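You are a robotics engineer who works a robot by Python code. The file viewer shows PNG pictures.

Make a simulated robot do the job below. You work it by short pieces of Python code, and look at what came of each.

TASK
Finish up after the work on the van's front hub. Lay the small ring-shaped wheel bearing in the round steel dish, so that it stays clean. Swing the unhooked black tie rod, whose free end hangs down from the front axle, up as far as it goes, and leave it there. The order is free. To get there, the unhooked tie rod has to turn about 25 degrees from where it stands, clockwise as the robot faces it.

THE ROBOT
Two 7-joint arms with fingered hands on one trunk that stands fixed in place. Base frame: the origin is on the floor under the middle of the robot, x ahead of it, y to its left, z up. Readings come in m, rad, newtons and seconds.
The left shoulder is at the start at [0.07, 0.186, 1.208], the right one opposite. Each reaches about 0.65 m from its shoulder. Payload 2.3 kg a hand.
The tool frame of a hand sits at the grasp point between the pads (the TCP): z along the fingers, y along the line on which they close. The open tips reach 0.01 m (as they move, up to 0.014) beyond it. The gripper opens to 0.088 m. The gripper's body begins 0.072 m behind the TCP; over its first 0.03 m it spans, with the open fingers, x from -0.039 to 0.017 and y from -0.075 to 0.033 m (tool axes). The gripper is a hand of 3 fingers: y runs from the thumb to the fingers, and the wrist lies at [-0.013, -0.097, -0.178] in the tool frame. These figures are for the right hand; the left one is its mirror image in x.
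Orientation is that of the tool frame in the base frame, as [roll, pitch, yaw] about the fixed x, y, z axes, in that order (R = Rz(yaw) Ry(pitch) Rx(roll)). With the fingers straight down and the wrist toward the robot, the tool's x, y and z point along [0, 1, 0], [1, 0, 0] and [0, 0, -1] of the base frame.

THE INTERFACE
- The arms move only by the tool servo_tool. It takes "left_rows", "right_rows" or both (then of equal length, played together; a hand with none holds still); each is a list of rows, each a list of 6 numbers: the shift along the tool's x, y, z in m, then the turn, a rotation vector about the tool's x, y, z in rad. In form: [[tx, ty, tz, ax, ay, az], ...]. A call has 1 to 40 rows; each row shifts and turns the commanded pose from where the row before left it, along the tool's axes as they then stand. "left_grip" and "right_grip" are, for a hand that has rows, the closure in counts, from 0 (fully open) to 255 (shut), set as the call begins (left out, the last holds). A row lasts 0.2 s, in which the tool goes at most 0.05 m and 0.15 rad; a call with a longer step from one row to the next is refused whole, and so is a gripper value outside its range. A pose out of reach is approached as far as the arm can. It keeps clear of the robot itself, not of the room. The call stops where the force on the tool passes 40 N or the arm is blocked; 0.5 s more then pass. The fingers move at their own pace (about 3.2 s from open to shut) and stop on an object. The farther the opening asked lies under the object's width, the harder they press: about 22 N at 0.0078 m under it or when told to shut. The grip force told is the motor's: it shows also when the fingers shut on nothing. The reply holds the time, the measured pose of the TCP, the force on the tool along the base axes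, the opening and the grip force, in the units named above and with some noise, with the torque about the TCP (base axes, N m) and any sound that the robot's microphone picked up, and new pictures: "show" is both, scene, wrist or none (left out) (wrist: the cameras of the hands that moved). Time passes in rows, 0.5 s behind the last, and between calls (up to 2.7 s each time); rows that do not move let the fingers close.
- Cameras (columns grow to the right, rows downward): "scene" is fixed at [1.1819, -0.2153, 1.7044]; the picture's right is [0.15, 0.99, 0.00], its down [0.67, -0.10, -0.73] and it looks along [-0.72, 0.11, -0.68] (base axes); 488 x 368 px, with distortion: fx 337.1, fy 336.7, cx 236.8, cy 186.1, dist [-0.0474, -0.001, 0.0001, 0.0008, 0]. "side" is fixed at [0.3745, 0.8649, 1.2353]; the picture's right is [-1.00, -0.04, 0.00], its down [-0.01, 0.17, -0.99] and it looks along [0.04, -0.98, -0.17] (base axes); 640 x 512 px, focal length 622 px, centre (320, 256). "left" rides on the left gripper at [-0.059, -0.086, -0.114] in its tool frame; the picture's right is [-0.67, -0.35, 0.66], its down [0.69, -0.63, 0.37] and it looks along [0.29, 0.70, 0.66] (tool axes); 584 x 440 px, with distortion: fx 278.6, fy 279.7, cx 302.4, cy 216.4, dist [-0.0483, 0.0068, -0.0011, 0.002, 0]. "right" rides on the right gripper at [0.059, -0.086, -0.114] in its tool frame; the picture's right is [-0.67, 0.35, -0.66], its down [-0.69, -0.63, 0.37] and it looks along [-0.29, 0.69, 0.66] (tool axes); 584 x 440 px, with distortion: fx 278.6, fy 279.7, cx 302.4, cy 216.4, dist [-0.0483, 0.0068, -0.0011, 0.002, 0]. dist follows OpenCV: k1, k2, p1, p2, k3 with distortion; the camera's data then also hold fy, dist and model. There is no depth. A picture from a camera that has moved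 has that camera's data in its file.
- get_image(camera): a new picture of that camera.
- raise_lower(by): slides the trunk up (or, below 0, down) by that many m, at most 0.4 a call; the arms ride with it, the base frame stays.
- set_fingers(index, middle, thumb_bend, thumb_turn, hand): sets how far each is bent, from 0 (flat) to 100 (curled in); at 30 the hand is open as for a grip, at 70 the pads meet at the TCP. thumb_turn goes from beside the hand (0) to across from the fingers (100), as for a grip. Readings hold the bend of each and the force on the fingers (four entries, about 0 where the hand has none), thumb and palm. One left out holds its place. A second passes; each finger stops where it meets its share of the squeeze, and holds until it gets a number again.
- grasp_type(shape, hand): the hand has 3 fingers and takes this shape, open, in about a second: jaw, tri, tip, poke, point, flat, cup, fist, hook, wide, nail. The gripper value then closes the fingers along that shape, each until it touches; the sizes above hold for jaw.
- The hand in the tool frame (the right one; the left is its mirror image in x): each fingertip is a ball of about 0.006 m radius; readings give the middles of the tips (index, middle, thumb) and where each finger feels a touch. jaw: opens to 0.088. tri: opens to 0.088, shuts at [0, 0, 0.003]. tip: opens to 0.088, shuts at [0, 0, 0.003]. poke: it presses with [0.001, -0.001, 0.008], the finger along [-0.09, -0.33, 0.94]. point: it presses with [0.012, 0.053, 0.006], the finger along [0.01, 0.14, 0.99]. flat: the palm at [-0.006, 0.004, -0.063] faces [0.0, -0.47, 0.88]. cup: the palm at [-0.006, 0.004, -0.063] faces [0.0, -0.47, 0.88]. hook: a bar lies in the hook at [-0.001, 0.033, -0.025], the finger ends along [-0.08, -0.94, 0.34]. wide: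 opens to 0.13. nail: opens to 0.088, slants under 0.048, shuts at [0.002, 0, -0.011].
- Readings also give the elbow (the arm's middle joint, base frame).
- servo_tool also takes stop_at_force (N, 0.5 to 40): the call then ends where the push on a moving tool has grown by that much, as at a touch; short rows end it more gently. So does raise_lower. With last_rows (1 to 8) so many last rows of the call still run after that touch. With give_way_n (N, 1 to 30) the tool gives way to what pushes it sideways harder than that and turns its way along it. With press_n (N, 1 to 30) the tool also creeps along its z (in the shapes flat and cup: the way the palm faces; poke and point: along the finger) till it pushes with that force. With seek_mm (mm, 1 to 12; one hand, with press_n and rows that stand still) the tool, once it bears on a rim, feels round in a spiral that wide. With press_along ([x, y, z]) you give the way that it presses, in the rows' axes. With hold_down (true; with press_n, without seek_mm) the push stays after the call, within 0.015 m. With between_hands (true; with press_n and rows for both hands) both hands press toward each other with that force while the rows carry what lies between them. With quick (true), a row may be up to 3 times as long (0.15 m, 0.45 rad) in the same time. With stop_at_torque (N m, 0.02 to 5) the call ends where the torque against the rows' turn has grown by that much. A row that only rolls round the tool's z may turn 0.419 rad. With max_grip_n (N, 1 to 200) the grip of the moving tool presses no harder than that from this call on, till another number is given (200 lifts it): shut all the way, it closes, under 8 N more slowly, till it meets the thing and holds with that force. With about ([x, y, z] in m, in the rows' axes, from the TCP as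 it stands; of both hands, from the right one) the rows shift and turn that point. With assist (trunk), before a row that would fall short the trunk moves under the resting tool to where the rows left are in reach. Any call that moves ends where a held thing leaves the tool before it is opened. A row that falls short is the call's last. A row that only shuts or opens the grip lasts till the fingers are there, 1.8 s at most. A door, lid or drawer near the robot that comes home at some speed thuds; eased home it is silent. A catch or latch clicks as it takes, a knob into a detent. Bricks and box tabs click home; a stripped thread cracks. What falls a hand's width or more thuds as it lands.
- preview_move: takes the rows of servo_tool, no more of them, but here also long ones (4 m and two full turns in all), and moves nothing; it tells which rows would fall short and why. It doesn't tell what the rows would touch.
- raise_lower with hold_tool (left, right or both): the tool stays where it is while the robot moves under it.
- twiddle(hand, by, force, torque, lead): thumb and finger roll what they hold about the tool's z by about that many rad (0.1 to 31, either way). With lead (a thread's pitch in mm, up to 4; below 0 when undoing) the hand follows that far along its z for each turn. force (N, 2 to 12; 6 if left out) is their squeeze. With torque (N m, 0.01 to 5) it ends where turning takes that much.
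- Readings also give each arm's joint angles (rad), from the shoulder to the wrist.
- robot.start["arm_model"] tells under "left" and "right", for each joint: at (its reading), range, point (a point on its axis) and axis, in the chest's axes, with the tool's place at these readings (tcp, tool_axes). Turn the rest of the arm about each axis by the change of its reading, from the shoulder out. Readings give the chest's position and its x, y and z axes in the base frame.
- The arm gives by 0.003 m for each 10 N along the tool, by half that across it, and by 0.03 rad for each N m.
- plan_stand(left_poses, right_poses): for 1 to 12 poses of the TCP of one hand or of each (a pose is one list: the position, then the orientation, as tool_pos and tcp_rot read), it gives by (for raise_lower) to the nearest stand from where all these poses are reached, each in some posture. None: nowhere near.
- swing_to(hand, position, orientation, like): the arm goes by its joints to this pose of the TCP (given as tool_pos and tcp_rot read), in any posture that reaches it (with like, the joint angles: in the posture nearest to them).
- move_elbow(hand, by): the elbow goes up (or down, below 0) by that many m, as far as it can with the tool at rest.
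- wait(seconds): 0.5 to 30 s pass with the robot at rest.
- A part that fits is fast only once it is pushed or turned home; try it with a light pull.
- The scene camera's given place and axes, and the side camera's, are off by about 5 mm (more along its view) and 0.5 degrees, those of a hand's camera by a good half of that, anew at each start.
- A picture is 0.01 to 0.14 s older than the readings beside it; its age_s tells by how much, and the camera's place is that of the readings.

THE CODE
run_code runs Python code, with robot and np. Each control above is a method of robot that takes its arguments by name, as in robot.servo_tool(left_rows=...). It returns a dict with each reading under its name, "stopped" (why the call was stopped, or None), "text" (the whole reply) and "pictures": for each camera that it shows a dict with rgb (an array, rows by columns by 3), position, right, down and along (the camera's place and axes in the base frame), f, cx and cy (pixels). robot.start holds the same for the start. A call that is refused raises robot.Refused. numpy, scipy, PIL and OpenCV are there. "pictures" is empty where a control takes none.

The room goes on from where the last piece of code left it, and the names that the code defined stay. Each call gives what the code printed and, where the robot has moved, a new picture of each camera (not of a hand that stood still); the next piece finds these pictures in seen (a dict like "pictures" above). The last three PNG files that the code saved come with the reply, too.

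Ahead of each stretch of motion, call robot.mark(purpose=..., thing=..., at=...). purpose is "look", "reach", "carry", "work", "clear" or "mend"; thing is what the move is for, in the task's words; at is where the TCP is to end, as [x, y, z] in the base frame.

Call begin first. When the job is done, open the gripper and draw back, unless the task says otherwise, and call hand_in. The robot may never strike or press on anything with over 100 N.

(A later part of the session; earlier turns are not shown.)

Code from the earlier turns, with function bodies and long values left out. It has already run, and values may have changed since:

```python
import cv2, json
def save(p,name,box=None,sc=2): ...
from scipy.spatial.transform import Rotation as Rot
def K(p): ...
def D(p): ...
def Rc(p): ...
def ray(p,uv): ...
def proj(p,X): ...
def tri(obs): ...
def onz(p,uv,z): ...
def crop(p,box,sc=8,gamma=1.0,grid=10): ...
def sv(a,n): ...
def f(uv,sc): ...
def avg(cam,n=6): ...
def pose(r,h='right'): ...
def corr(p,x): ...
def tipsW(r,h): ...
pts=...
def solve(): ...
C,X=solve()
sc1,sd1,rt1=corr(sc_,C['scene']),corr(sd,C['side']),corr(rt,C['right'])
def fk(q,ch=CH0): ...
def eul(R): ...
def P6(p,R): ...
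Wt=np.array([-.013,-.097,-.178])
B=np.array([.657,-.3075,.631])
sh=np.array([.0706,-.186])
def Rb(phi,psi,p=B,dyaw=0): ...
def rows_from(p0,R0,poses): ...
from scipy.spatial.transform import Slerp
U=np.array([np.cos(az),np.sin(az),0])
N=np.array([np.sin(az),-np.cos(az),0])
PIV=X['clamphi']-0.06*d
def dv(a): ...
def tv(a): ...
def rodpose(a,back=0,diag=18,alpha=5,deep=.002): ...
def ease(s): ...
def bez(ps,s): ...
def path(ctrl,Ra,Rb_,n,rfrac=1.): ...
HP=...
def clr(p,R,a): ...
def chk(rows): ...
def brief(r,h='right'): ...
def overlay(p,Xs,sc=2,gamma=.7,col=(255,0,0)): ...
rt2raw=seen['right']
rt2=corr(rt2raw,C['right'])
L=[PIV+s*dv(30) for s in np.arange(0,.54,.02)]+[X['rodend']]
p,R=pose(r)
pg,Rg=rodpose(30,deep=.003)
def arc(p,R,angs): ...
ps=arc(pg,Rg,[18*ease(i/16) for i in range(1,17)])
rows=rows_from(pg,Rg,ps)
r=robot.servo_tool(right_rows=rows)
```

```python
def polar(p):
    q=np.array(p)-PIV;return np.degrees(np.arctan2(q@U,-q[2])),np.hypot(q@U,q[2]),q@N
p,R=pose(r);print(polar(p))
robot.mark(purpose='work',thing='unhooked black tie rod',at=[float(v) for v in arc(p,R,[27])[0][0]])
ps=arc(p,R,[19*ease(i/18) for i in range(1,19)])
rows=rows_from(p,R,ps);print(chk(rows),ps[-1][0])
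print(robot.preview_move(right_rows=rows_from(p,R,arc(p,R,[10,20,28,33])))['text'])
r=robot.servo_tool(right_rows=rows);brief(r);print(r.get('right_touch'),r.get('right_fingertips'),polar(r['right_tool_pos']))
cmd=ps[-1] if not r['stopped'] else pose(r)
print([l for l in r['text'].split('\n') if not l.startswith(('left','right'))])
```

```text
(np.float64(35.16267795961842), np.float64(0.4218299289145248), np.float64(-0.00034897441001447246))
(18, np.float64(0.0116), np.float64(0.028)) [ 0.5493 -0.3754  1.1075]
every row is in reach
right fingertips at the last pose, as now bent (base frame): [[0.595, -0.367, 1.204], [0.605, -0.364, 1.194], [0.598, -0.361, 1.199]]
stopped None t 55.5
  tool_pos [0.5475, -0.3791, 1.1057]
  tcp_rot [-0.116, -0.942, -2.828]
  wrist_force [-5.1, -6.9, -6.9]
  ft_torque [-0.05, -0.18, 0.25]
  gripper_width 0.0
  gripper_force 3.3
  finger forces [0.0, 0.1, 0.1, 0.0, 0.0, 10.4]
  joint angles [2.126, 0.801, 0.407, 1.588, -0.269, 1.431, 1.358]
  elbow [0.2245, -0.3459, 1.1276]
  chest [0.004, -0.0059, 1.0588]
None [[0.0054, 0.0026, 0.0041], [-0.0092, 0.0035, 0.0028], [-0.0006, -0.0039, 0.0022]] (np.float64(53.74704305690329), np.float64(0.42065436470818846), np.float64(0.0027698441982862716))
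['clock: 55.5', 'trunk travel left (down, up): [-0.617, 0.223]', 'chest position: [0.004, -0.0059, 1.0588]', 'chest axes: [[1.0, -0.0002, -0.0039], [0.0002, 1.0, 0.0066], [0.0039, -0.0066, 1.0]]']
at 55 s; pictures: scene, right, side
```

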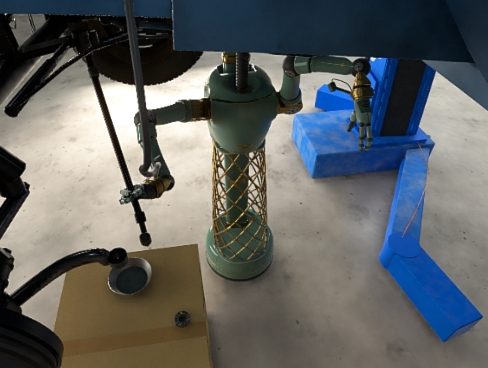

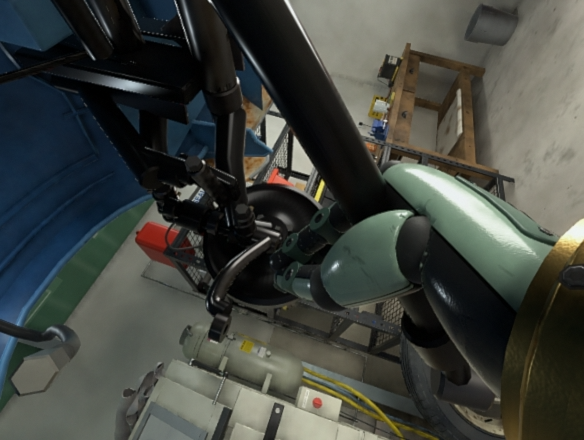

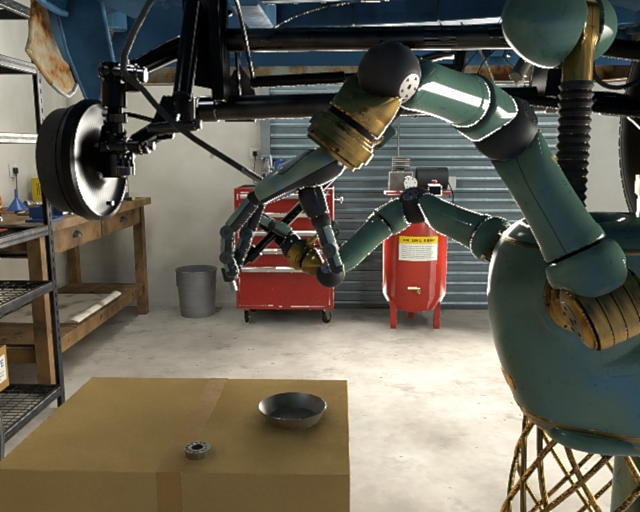

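```python
def rodang(p,uv):
    o,dd=ray(p,uv);Q=o+dd*((PIV-o)@N)/(dd@N);return polar(Q)
print('rod end',rodang(corr(seen['right'],C['right']),(458,380)),polar(X['rodend']))
ps=arc(cmd[0],cmd[1],[.4*i for i in range(1,33)])
rows=rows_from(cmd[0],cmd[1],ps);print(chk(rows))
r=robot.servo_tool(right_rows=rows,stop_at_force=10);brief(r);print(r.get('right_touch'),polar(r['right_tool_pos']))
print([l for l in r['text'].split('\n') if not l.startswith(('left','right'))])
```

```text
rod end (np.float64(46.74213746655402), np.float64(0.5418267408942755), np.float64(-1.312794010577649e-17)) (np.float64(30.384579602599086), np.float64(0.5350066718433173), np.float64(0.0016168194267201692))
(32, np.float64(0.0029), np.float64(0.007))
stopped stopped in row 24 (right hand): the force on the tool changed by as much as was asked; the commanded pose now lies on the row's line, as far along as the tool got t 60.9
  tool_pos [0.5797, -0.3684, 1.1572]
  tcp_rot [-0.1, -0.785, -2.834]
  wrist_force [-2.6, -5.4, -3.5]
  ft_torque [-0.16, -0.13, 0.26]
  gripper_width 0.0
  gripper_force 2.8
  finger forces [0.1, 0.0, 0.0, 0.0, 0.0, 7.0]
  joint angles [2.037, 0.653, 0.532, 1.276, -0.201, 1.347, 1.433]
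  elbow [0.2474, -0.3183, 1.1276]
  chest [0.0041, -0.005, 1.0589]
None (np.float64(62.13525004331806), np.float64(0.4220376486405656), np.float64(0.0009457920296728545))
['clock: 60.9', 'trunk travel left (down, up): [-0.617, 0.223]', 'chest position: [0.0041, -0.005, 1.0589]', 'chest axes: [[1.0, 0.0006, -0.0044], [-0.0006, 1.0, 0.0053], [0.0044, -0.0053, 1.0]]', "stopped in row 24 (right hand): the force on the tool changed by as much as was asked; the commanded pose now lies on the row's line, as far along as the tool got"]
at 61 s; pictures: scene, right, side
```

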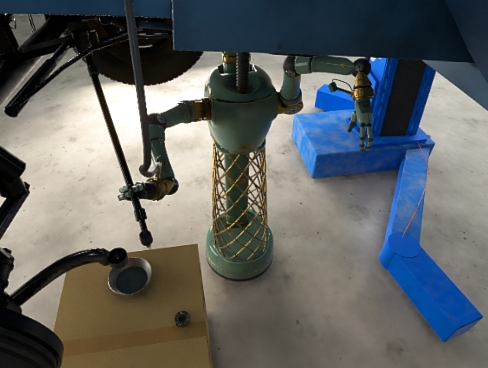

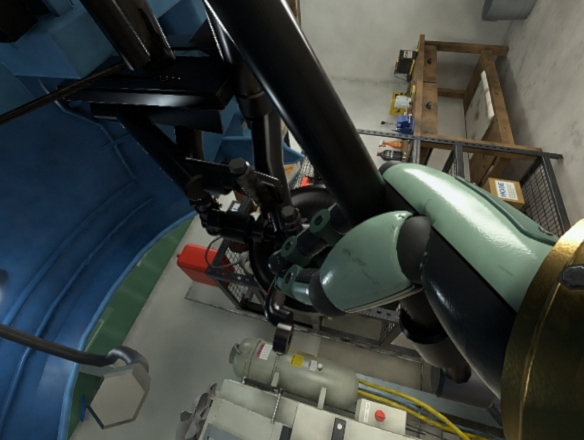

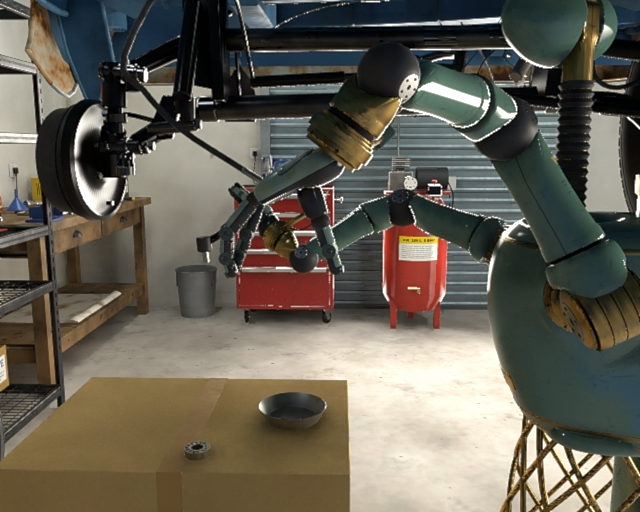

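```python
sd2=corr(seen['side'],C['side']); 
sv(crop(sd2,(180,170,290,280),9,.7),'a.png')
print(rodang(sd2,(204,244)),rodang(sd1,(286.3,314)))
p,R=pose(r);print(R)
a=55
for s in (.36,.40,.42,.44,.48,.535): print(s,R.T@(PIV+s*dv(a)-p))
print('hose',R.T@(np.array([.5174,-.3,1.1767])-p))
```

```text
(np.float64(54.75961990227475), np.float64(0.5332955011057551), np.float64(-1.6573608403110188e-16)) (np.float64(30.402203628066925), np.float64(0.5348624785741256), np.float64(2.794291784205364e-16))
[[-0.6742  0.234   0.7005]
 [-0.2142 -0.9697  0.1178]
 [ 0.7068 -0.0706  0.7039]]
0.36 [ 0.0487  0.0021 -0.0618]
0.4 [ 0.0093  0.0027 -0.0548]
0.42 [-0.0103  0.003  -0.0513]
0.44 [-0.03    0.0033 -0.0478]
0.48 [-0.0694  0.004  -0.0408]
0.535 [-0.1235  0.0048 -0.0312]
hose [ 0.0411 -0.0823 -0.0219]
at 61 s; pictures: a.png
```

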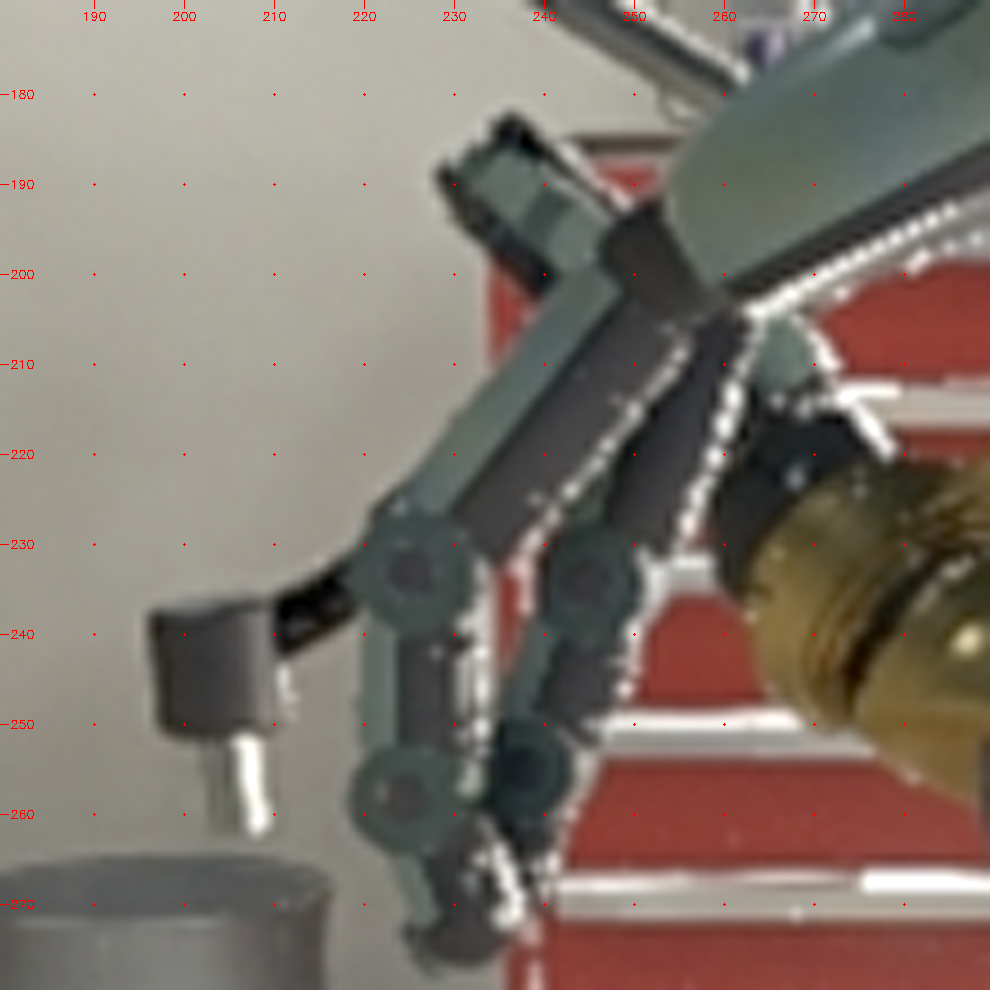

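```python
HOSE=np.array([.5174,-.3,1.1767])
RB=Rb(41,5); PA=np.array([.54,-.295,1.0])
p,R=pose(r)
n=36
sl=Slerp([0,1],Rot.from_matrix([R,RB]))
ctrl=[p,p-.12*tv(51),np.array([.50,-.385,1.02]),PA]
ps=[]
for i in range(1,n+1):
    s=ease((i/n)**1.45); u=ease(np.clip((i-13)/(n-13),0,1))
    ps.append((bez(ctrl,s),sl(u).as_matrix()))
rows=rows_from(p,R,ps);print(chk(rows))
for i,(a,b) in enumerate(ps):
    if i%2==1:
        print(round((i+1)*.2,1),a,clr(a,b,54.5),np.linalg.norm(a+HP@b.T-HOSE,axis=1).min().round(3),np.round(polar(a),3),a+b@Wt)
print(robot.preview_move(right_rows=rows)['text'])
up=np.array([0,0,.3]);DB=np.array([.4757,-.4838,.633])
RD=Rb(41,5,DB)
print(robot.preview_move(right_rows=rows_from(p,R,ps[3::4]+[(B+up,RB),(B+up+[-.02,0,.07],RB),(DB+up+[0,0,.07],RD),(DB+up,RD)]))['text'])
```

```text
(36, np.float64(0.0093), np.float64(0.108))
0.4 [ 0.5796 -0.3684  1.157 ] (np.float64(0.028), np.int64(5)) 0.057 [62.103  0.422  0.001] [ 0.4409 -0.2926  1.0294]
0.8 [ 0.5786 -0.3687  1.1558] (np.float64(0.029), np.int64(5)) 0.057 [61.897  0.422  0.001] [ 0.44   -0.2928  1.0282]
1.2 [ 0.5763 -0.3693  1.1528] (np.float64(0.031), np.int64(5)) 0.056 [61.384  0.421  0.001] [ 0.4377 -0.2934  1.0252]
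1.6 [ 0.5722 -0.3704  1.1475] (np.float64(0.035), np.int64(5)) 0.055 [60.469  0.42   0.001] [ 0.4336 -0.2945  1.0199]
2.0 [ 0.5662 -0.372   1.1395] (np.float64(0.042), np.int64(5)) 0.055 [59.101  0.419  0.001] [ 0.4276 -0.2961  1.0119]
2.4 [ 0.5585 -0.3739  1.1289] (np.float64(0.053), np.int64(5)) 0.059 [57.289  0.417  0.001] [ 0.4199 -0.2981  1.0013]
2.8 [ 0.5496 -0.376   1.1159] (np.float64(0.05), np.int64(0)) 0.066 [55.103  0.417  0.   ] [ 0.4098 -0.3007  0.9891]
3.2 [ 0.5401 -0.3776  1.101 ] (np.float64(0.05), np.int64(0)) 0.079 [52.685  0.418 -0.001] [ 0.3922 -0.3071  0.981 ]
3.6 [ 0.531  -0.3783  1.0851] (np.float64(0.055), np.int64(0)) 0.094 [50.226  0.421 -0.002] [ 0.3696 -0.3159  0.9788]
4.0 [ 0.5234 -0.3773  1.069 ] (np.float64(0.062), np.int64(0)) 0.111 [47.949  0.426 -0.005] [ 0.3466 -0.3249  0.9839]
4.4 [ 0.5181 -0.3738  1.0535] (np.float64(0.069), np.int64(0)) 0.128 [46.059  0.434 -0.01 ] [ 0.3277 -0.3313  0.9968]
4.8 [ 0.5158 -0.367   1.0394] (np.float64(0.073), np.int64(0)) 0.143 [44.703  0.443 -0.017] [ 0.3169 -0.3328  1.0164]
5.2 [ 0.5167 -0.3566  1.0272] (np.float64(0.075), np.int64(0)) 0.149 [43.942  0.455 -0.027] [ 0.316  -0.3278  1.0401]
5.6 [ 0.5205 -0.343   1.0172] (np.float64(0.075), np.int64(0)) 0.131 [43.735  0.467 -0.039] [ 0.3247 -0.3161  1.0644]
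6.0 [ 0.5263 -0.3272  1.0096] (np.float64(0.067), np.int64(3)) 0.115 [43.95   0.479 -0.053] [ 0.3401 -0.2995  1.0861]
6.4 [ 0.5327 -0.3118  1.0043] (np.float64(0.062), np.int64(3)) 0.107 [44.383  0.49  -0.066] [ 0.3576 -0.2816  1.1028]
6.8 [ 0.5379 -0.2998  1.0011] (np.float64(0.06), np.int64(3)) 0.107 [44.799  0.498 -0.076] [ 0.3717 -0.2671  1.1132]
7.2 [ 0.54  -0.295  1.   ] (np.float64(0.06), np.int64(3)) 0.109 [44.978  0.501 -0.08 ] [ 0.3773 -0.2613  1.1169]
every row is in reach
right fingertips at the last pose, as now bent (base frame): [[0.547, -0.288, 1.004], [0.539, -0.297, 0.995], [0.538, -0.287, 1.0]]
every row is in reach
right fingertips at the last pose, as now bent (base frame): [[0.482, -0.478, 0.936], [0.471, -0.483, 0.926], [0.474, -0.474, 0.931]]
at 61 s; pictures: scene, side
```

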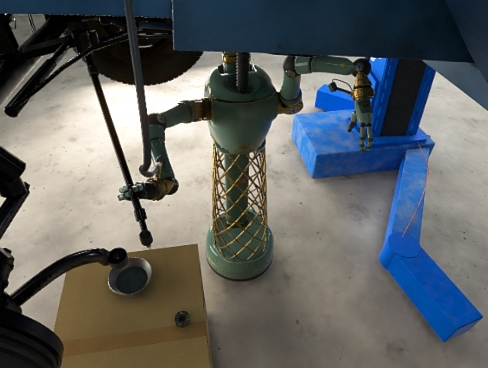

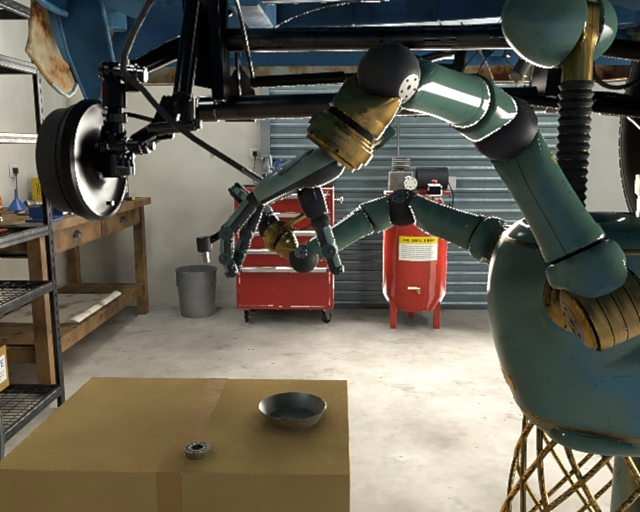

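```python
robot.mark(purpose='clear',thing='unhooked black tie rod',at=[float(v) for v in PA])
r=robot.servo_tool(right_rows=rows,right_grip=25);brief(r);print(r['right_fingertips'])
s2=corr(avg('side',2),C['side']);sv(crop(s2,(180,170,290,280),6,.7),'a.png')
```

```text
stopped None t 71.0
  tool_pos [0.5403, -0.2918, 1.0029]
  tcp_rot [3.031, -0.713, 0.563]
  wrist_force [-0.1, 0.2, 0.3]
  ft_torque [-0.02, 0.01, 0.04]
  gripper_width 0.0799
  gripper_force 0.1
  finger forces [0.1, 0.1, 0.0, 0.1, 0.0, 0.0]
  joint angles [2.588, 0.014, -0.29, 1.751, 0.347, 0.134, 0.756]
  elbow [0.2098, -0.198, 1.2418]
  chest [0.0055, -0.0009, 1.0583]
[[0.0045, 0.0458, 0.0032], [-0.009, 0.0457, 0.0029], [0.001, -0.0454, 0.0027]]
at 71 s; pictures: scene, right, side, a.png
```

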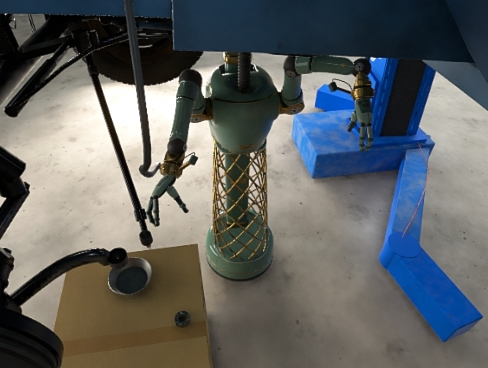

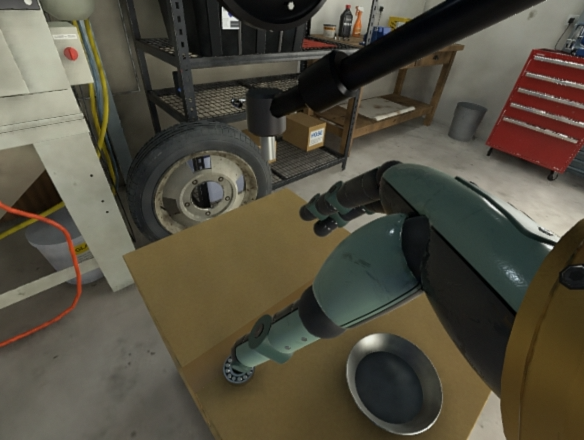

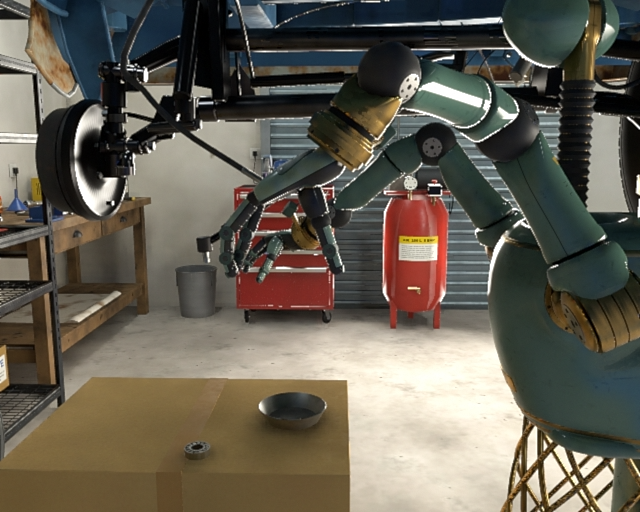

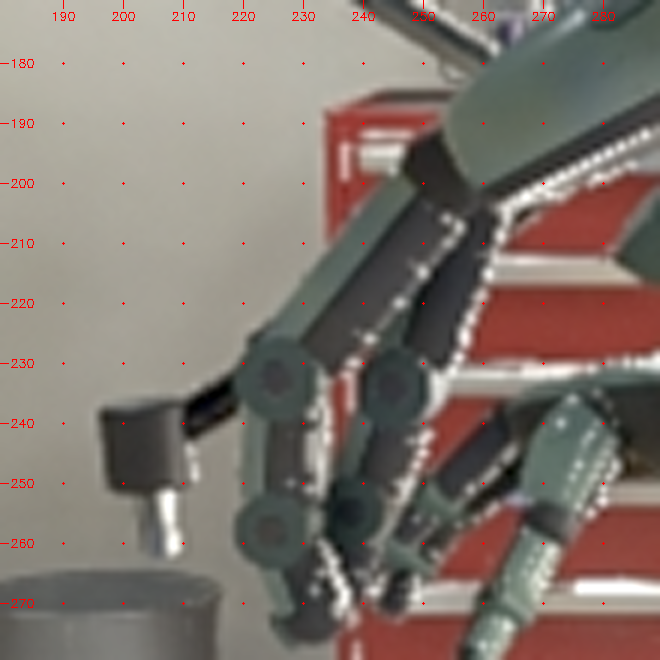

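```python
rt3raw=seen['right']
robot.mark(purpose='reach',thing='small ring-shaped wheel bearing',at=[float(v) for v in B])
r=robot.raise_lower(by=-0.30);brief(r)
rt4raw=avg('right',3);rt4=corr(rt4raw,C['right'])
def circ(c,rad,n=24): return [np.array(c)+rad*np.array([np.cos(t),np.sin(t),0]) for t in np.linspace(0,2*np.pi,n,endpoint=False)]
L=circ(X['bearing'],.026)+circ(X['bearing']-[0,0,.015],.026)+circ(X['dishrim'],.079)
sv(overlay(rt4,L,2),'a.png')
```

```text
stopped None t 75.2
  tool_pos [0.5395, -0.2918, 0.7023]
  tcp_rot [3.03, -0.717, 0.564]
  wrist_force [0.1, -0.7, 0.1]
  ft_torque [0.0, 0.02, 0.0]
  gripper_width 0.0799
  gripper_force 0.1
  finger forces [0.0, 0.0, 0.1, 0.1, 0.1, 0.0]
  joint angles [2.585, 0.016, -0.29, 1.742, 0.361, 0.129, 0.742]
  elbow [0.2108, -0.1951, 0.9424]
  chest [0.0044, -0.0004, 0.7579]
at 75 s; pictures: scene, right, left, side, a.png
```

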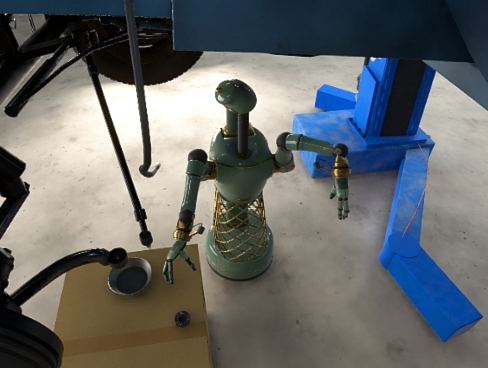

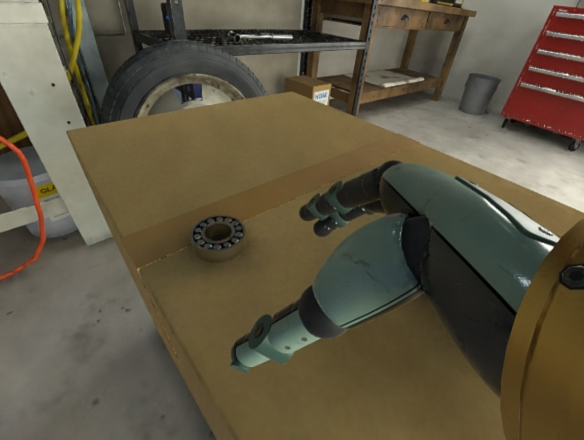

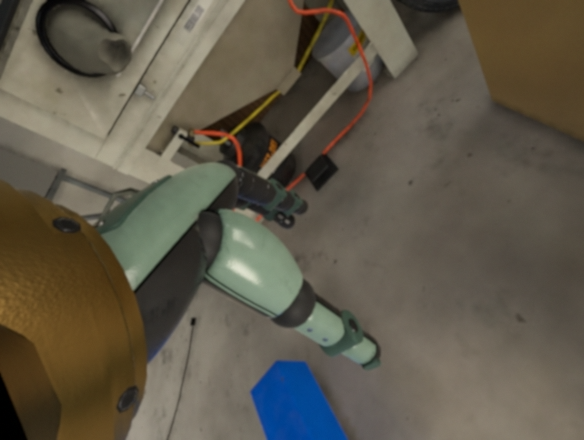

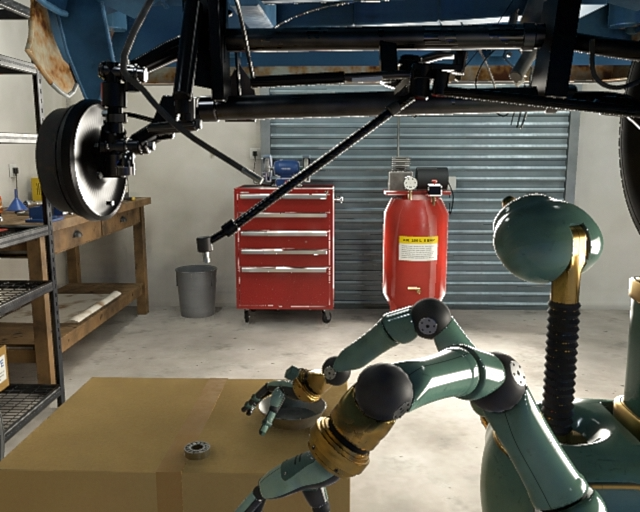

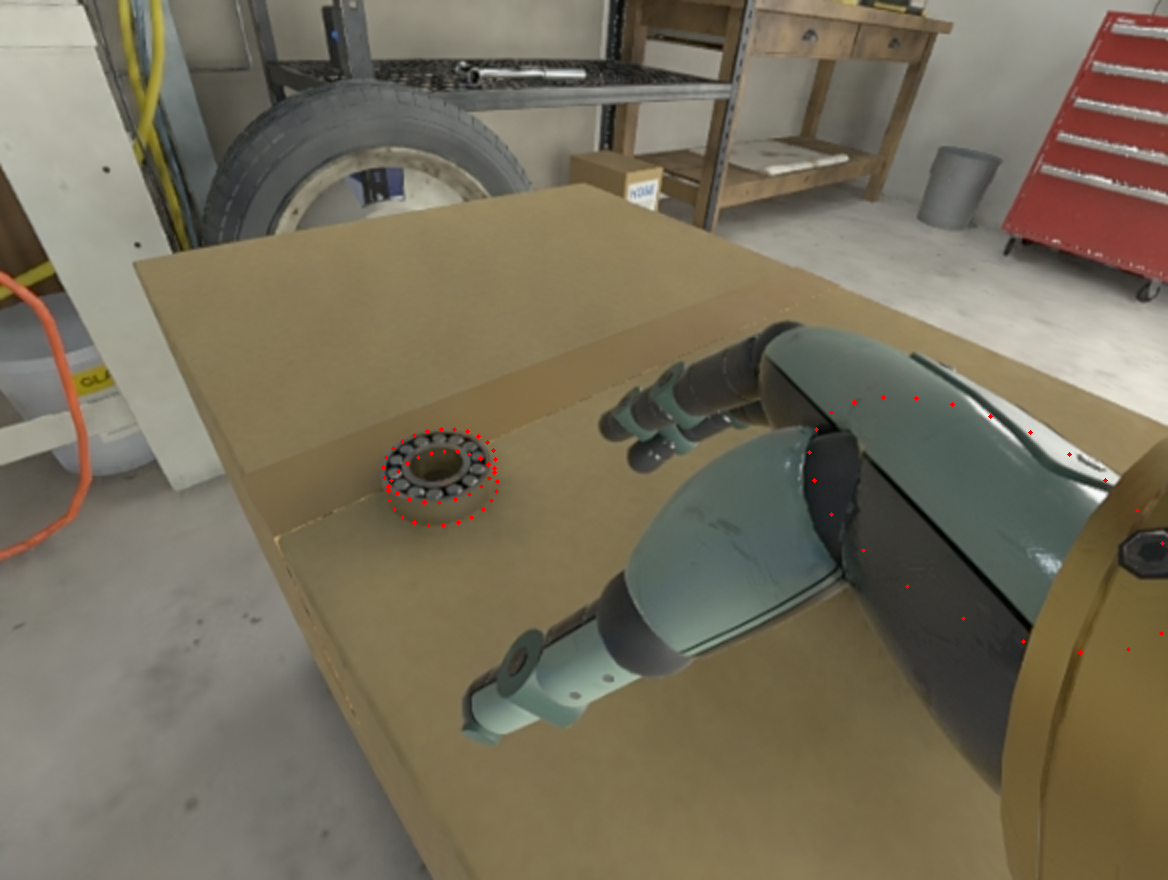

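```python
pts['bearing'].append(('right',rt4raw,(218.3,232.2),1.0))
pts['rodend'].append(('right',rt2raw,(305,371),1.5))
pts['dishbot'].append(('right',rt3raw,(388,383.5),1.5))
C,X=solve()
BC=X['bearing'].copy();ztop=BC[2]-.015
G=BC-RB@np.array([-.002,0,.006]);G[2]=ztop+.0145
print(G,np.linalg.norm((G+RB@Wt)[:2]-sh))
robot.mark(purpose='reach',thing='small ring-shaped wheel bearing',at=[float(v) for v in G])
p,R=pose(r);H=G+[-.004,0,.022]
rows=rows_from(p,R,path([p,H+[-.02,0,.035],H],R,RB,10));print(chk(rows))
pv=robot.preview_move(right_rows=rows);print(pv['text'])
if 'every row is in reach' in pv['text']:
    r=robot.servo_tool(right_rows=rows);brief(r);print(H,eul(RB),tipsW(r,'right'))
    rt5raw=avg('right',2);rt5=corr(rt5raw,C['right'])
    sv(overlay(rt5,circ(BC,.026)+circ(BC-[0,0,.015],.026)+list(tipsW(r,'right')),4)[600:1650,700:1700],'a.png')
    sv(crop(avg('side',2),(150,400,260,480),9,.7),'b.png')
```

```text
cost 11.62924499196097 96 1.201554978452858
scene [ 0.0041  0.0014 -0.0013  0.004  -0.0077 -0.0077]
side [ 0.0031  0.0004 -0.0006  0.0033 -0.0084 -0.0002]
right [ 0.0014  0.0003  0.0027  0.0003 -0.0046  0.0009]
bearing [ 0.6585 -0.3068  0.6361] [0.0016 0.0013 0.002 ]
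dishrim [ 0.4771 -0.4833  0.651 ] [0.0017 0.0021 0.0025]
dishbot [ 0.4783 -0.4846  0.6222] [0.0017 0.0021 0.0039]
rodend [ 0.4816 -0.3949  0.8913] [0.0015 0.0013 0.0013]
clamplo [ 0.4487 -0.4018  0.9423] [0.0014 0.0018 0.0016]
clamphi [ 0.2487 -0.4581  1.3021] [0.0011 0.0016 0.0011]
c1 [ 0.3493 -0.2362  0.6194] [0.0015 0.0018 0.0024]
c2 [ 0.3496 -0.7233  0.6214] [0.0024 0.0114 0.0054]
[ 0.6561 -0.3075  0.6356] 0.43183409002542383
(10, np.float64(0.0203), np.float64(0.002))
every row is in reach
right fingertips at the last pose, as now bent (base frame): [[0.68, -0.344, 0.662], [0.671, -0.349, 0.653], [0.633, -0.266, 0.651]]
stopped None t 78.3
  tool_pos [0.6535, -0.3074, 0.6571]
  tcp_rot [3.035, -0.716, 0.567]
  wrist_force [0.0, -0.1, 0.0]
  ft_torque [-0.01, 0.02, -0.02]
  gripper_width 0.0799
  gripper_force 0.1
  finger forces [0.0, 0.0, 0.0, 0.0, 0.0, 0.0]
  joint angles [1.929, 0.037, -0.517, 0.735, 0.468, -0.284, 0.93]
  elbow [0.2897, -0.2065, 0.8182]
  chest [0.0046, -0.0006, 0.7598]
[ 0.6521 -0.3075  0.6576] [ 3.0262 -0.7123  0.5758] [[ 0.6801 -0.3449  0.6613]
 [ 0.6712 -0.3503  0.6527]
 [ 0.6342 -0.2665  0.6521]]
at 78 s; pictures: scene, right, side, a.png, b.png
```

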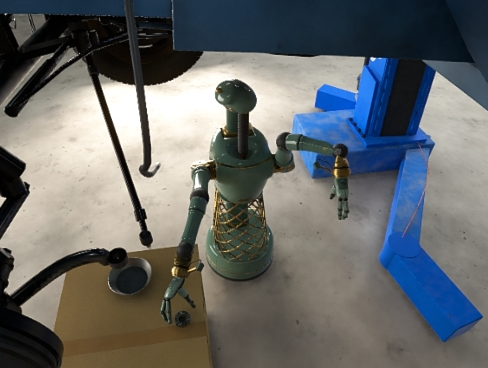

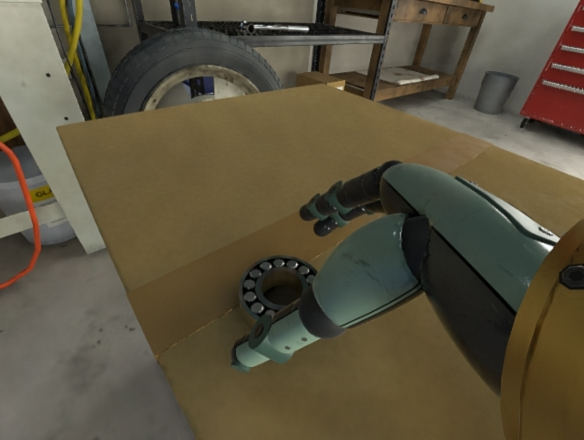

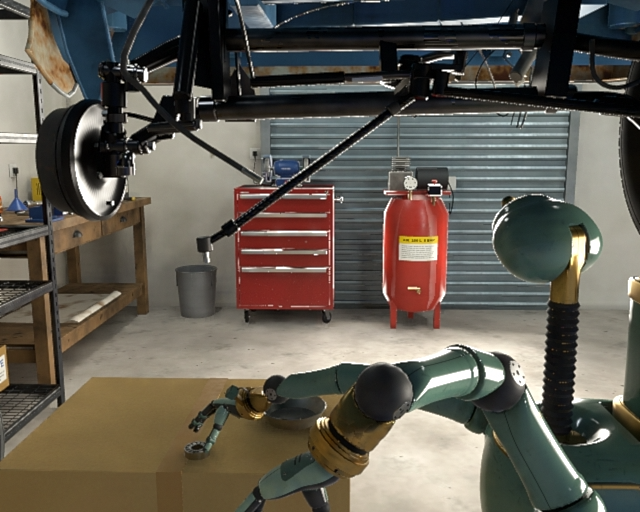

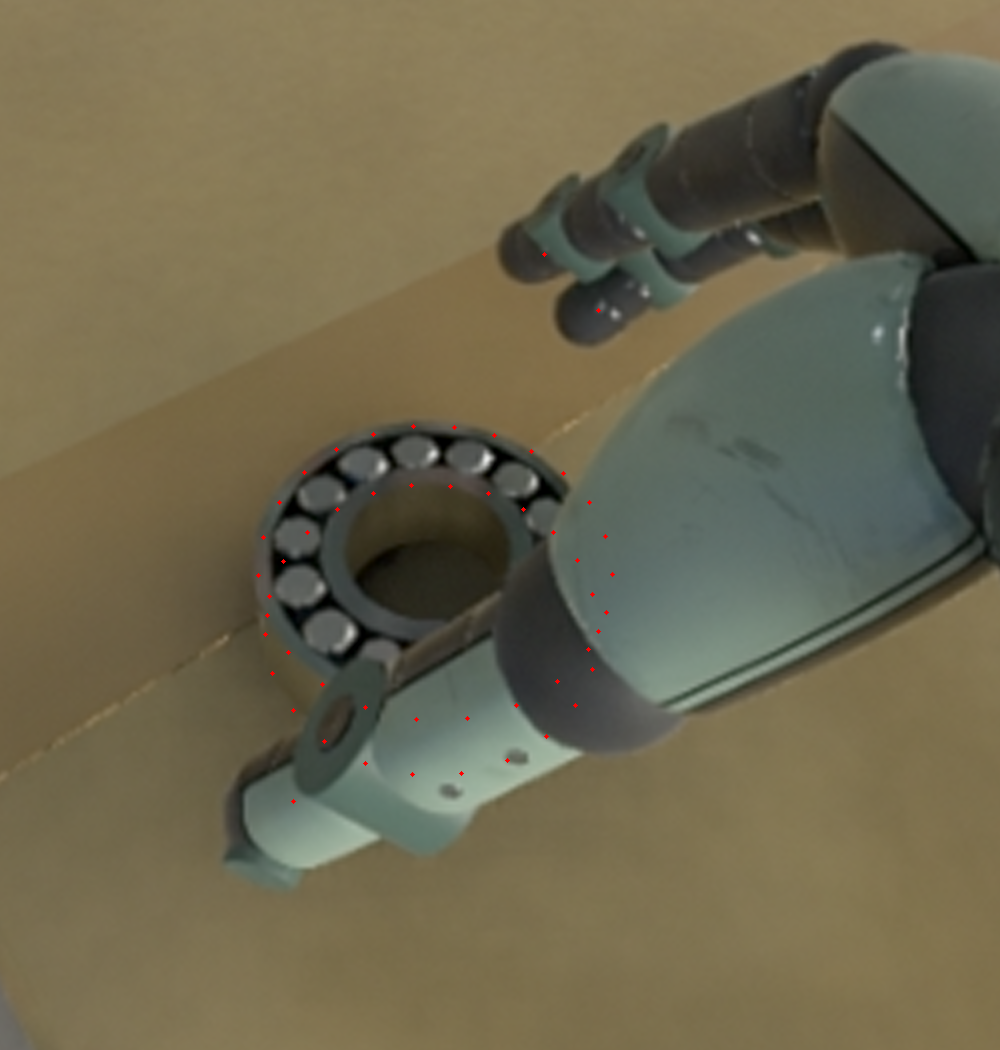

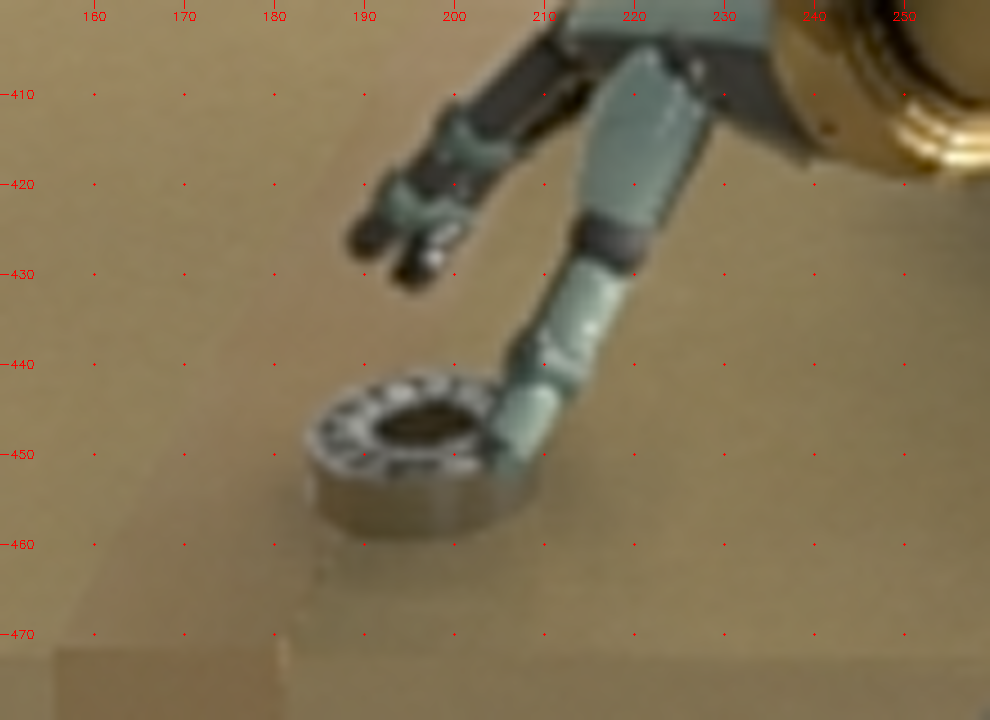

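```python
p,R=pose(r)
rows=rows_from(p,R,path([p,G+[0,0,.01],G],R,R,8))
r=robot.servo_tool(right_rows=rows,right_grip=55,stop_at_force=3);brief(r);print(tipsW(r,'right'),r['right_fingertips'],r.get('right_touch'))
if not r['stopped'] and max(r['right_finger forces'])<1:
    r=robot.servo_tool(right_rows=[[0]*6],right_grip=255,max_grip_n=10);brief(r);print(tipsW(r,'right'),r['right_fingertips'],r.get('right_touch'),r.get('right_mean force'))
sv(crop(avg('right',2),(200,170,400,400),4,.7),'a.png')
sv(np.hstack([crop(avg('side',2),(160,410,240,480),8,.7),crop(avg('scene',2),(155,284,210,340),10,.7)]),'b.png')
```

```text
stopped None t 80.2
  tool_pos [0.6565, -0.3072, 0.6349]
  tcp_rot [3.035, -0.716, 0.567]
  wrist_force [0.7, -0.2, 0.1]
  ft_torque [-0.01, 0.01, 0.03]
  gripper_width 0.069
  gripper_force 0.0
  finger forces [0.1, 0.0, 0.0, 0.0, 0.0, 0.0]
  joint angles [1.857, 0.045, -0.517, 0.695, 0.473, -0.253, 0.948]
  elbow [0.2962, -0.2065, 0.8035]
  chest [0.0046, -0.0006, 0.7598]
[[ 0.6815 -0.3397  0.6379]
 [ 0.6717 -0.3445  0.63  ]
 [ 0.638  -0.27    0.6299]] [[0.0047, 0.0406, 0.0044], [-0.0087, 0.0395, 0.0032], [0.0, -0.0418, 0.0022]] None
stopped None t 82.1
  tool_pos [0.6574, -0.3075, 0.6356]
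  tcp_rot [3.031, -0.714, 0.573]
  wrist_force [1.0, -0.1, 1.9]
  ft_torque [-0.05, -0.09, 0.0]
  gripper_width 0.0414
  gripper_force 10.1
  finger forces [5.5, 5.6, 0.0, 0.0, 8.2, 0.0]
  joint angles [1.857, 0.045, -0.518, 0.693, 0.473, -0.251, 0.948]
  elbow [0.2962, -0.2065, 0.8035]
  chest [0.0041, -0.0004, 0.7599]
[[ 0.6747 -0.3271  0.6389]
 [ 0.667  -0.336   0.6294]
 [ 0.6446 -0.283   0.6322]] [[0.0051, 0.0257, 0.0029], [-0.0096, 0.029, 0.0031], [-0.0003, -0.0278, 0.0012]] [[0.0015, 0.0253, 0.0079], [-0.0077, 0.0251, 0.003], [0.001, -0.023, 0.0032]] [-0.06, -0.18, 0.36]
at 87 s; pictures: scene, right, side, a.png, b.png
```

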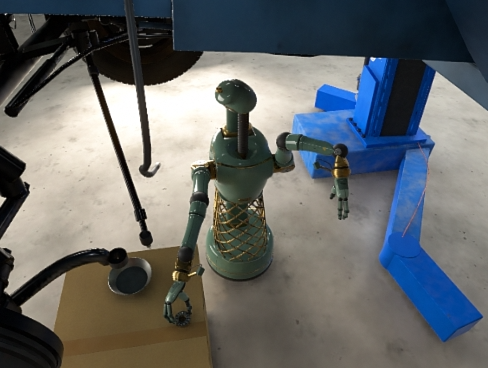

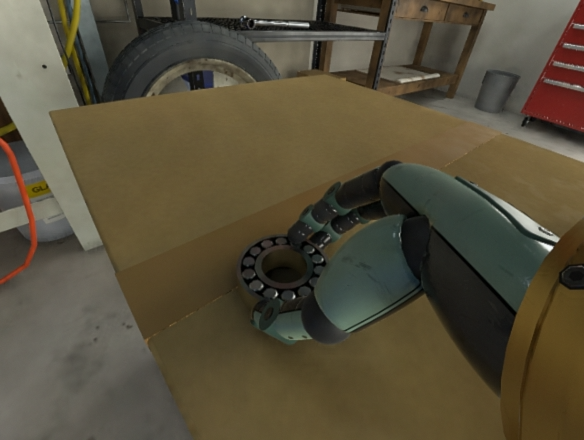

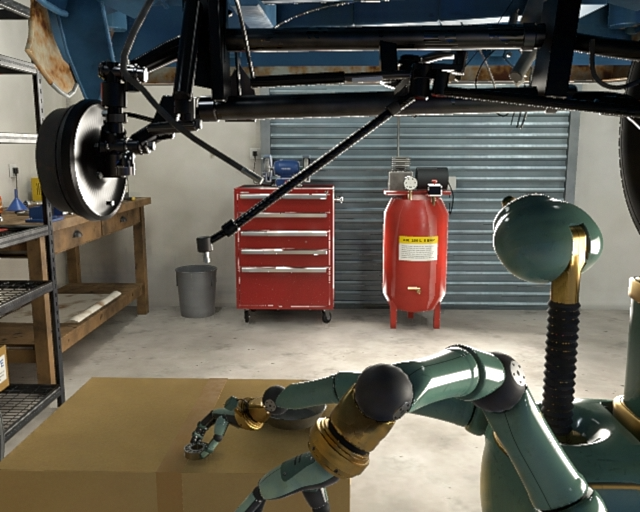

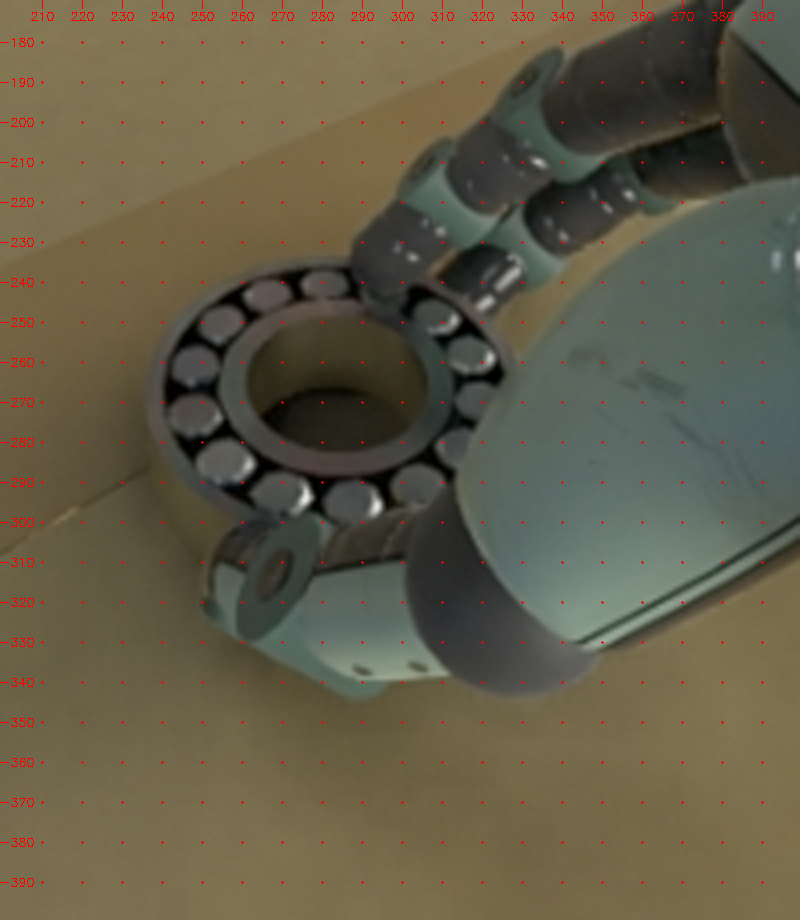

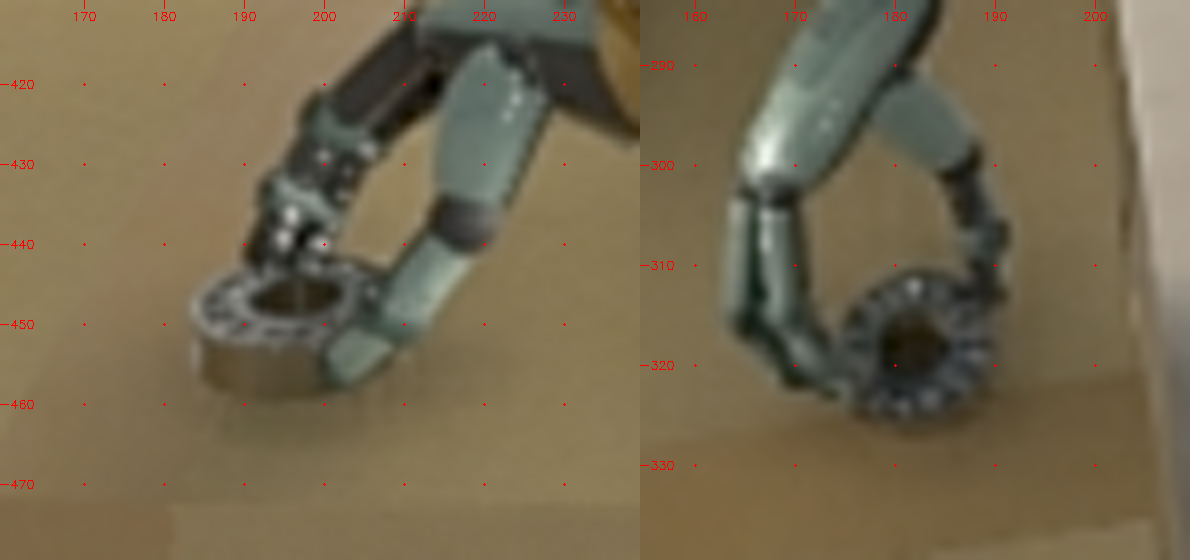

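```python
pG,RGr=pose(r); bT=RGr.T@(BC+[.0007,0,0]-pG)
DC=np.array([.4775,-.484,BC[2]+.002])
yaw=np.arctan2(*(DC[:2]-sh)[::-1])-np.arctan2(*(BC[:2]-sh)[::-1]);print(np.degrees(yaw))
RD=Rot.from_euler('z',yaw).as_matrix()@RGr; PD=DC-RD@bT;print(PD)
robot.mark(purpose='carry',thing='small ring-shaped wheel bearing',at=[float(v) for v in PD])
L1=pG+[-.003,-.001,.025]
r=robot.servo_tool(right_rows=rows_from(pG,RGr,path([pG,L1],RGr,RGr,5)));brief(r);print(r['right_fingertips'],r.get('right_touch'))
sv(crop(avg('right',1),(200,170,400,400),4,.7),'a.png')
sv(crop(avg('side',1),(160,400,240,470),8,.7),'b.png')
```

```text
-24.60634990912271
[ 0.4756 -0.4839  0.6376]
stopped None t 89.3
  tool_pos [0.6533, -0.3093, 0.6599]
  tcp_rot [3.039, -0.714, 0.565]
  wrist_force [-0.4, -0.6, -0.7]
  ft_torque [0.0, 0.04, 0.0]
  gripper_width 0.041
  gripper_force 10.6
  finger forces [4.4, 6.1, 0.1, 0.1, 8.6, 0.1]
  joint angles [1.943, 0.042, -0.51, 0.745, 0.464, -0.286, 0.922]
  elbow [0.2901, -0.2078, 0.8228]
  chest [0.0049, -0.0008, 0.7598]
[[0.0057, 0.025, 0.0019], [-0.0096, 0.029, 0.0031], [-0.0003, -0.0278, 0.0012]] [[0.0019, 0.027, 0.0072], [-0.0073, 0.0248, 0.0038], [0.0014, -0.023, 0.0035]]
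at 89 s; pictures: scene, right, side, a.png, b.png
```

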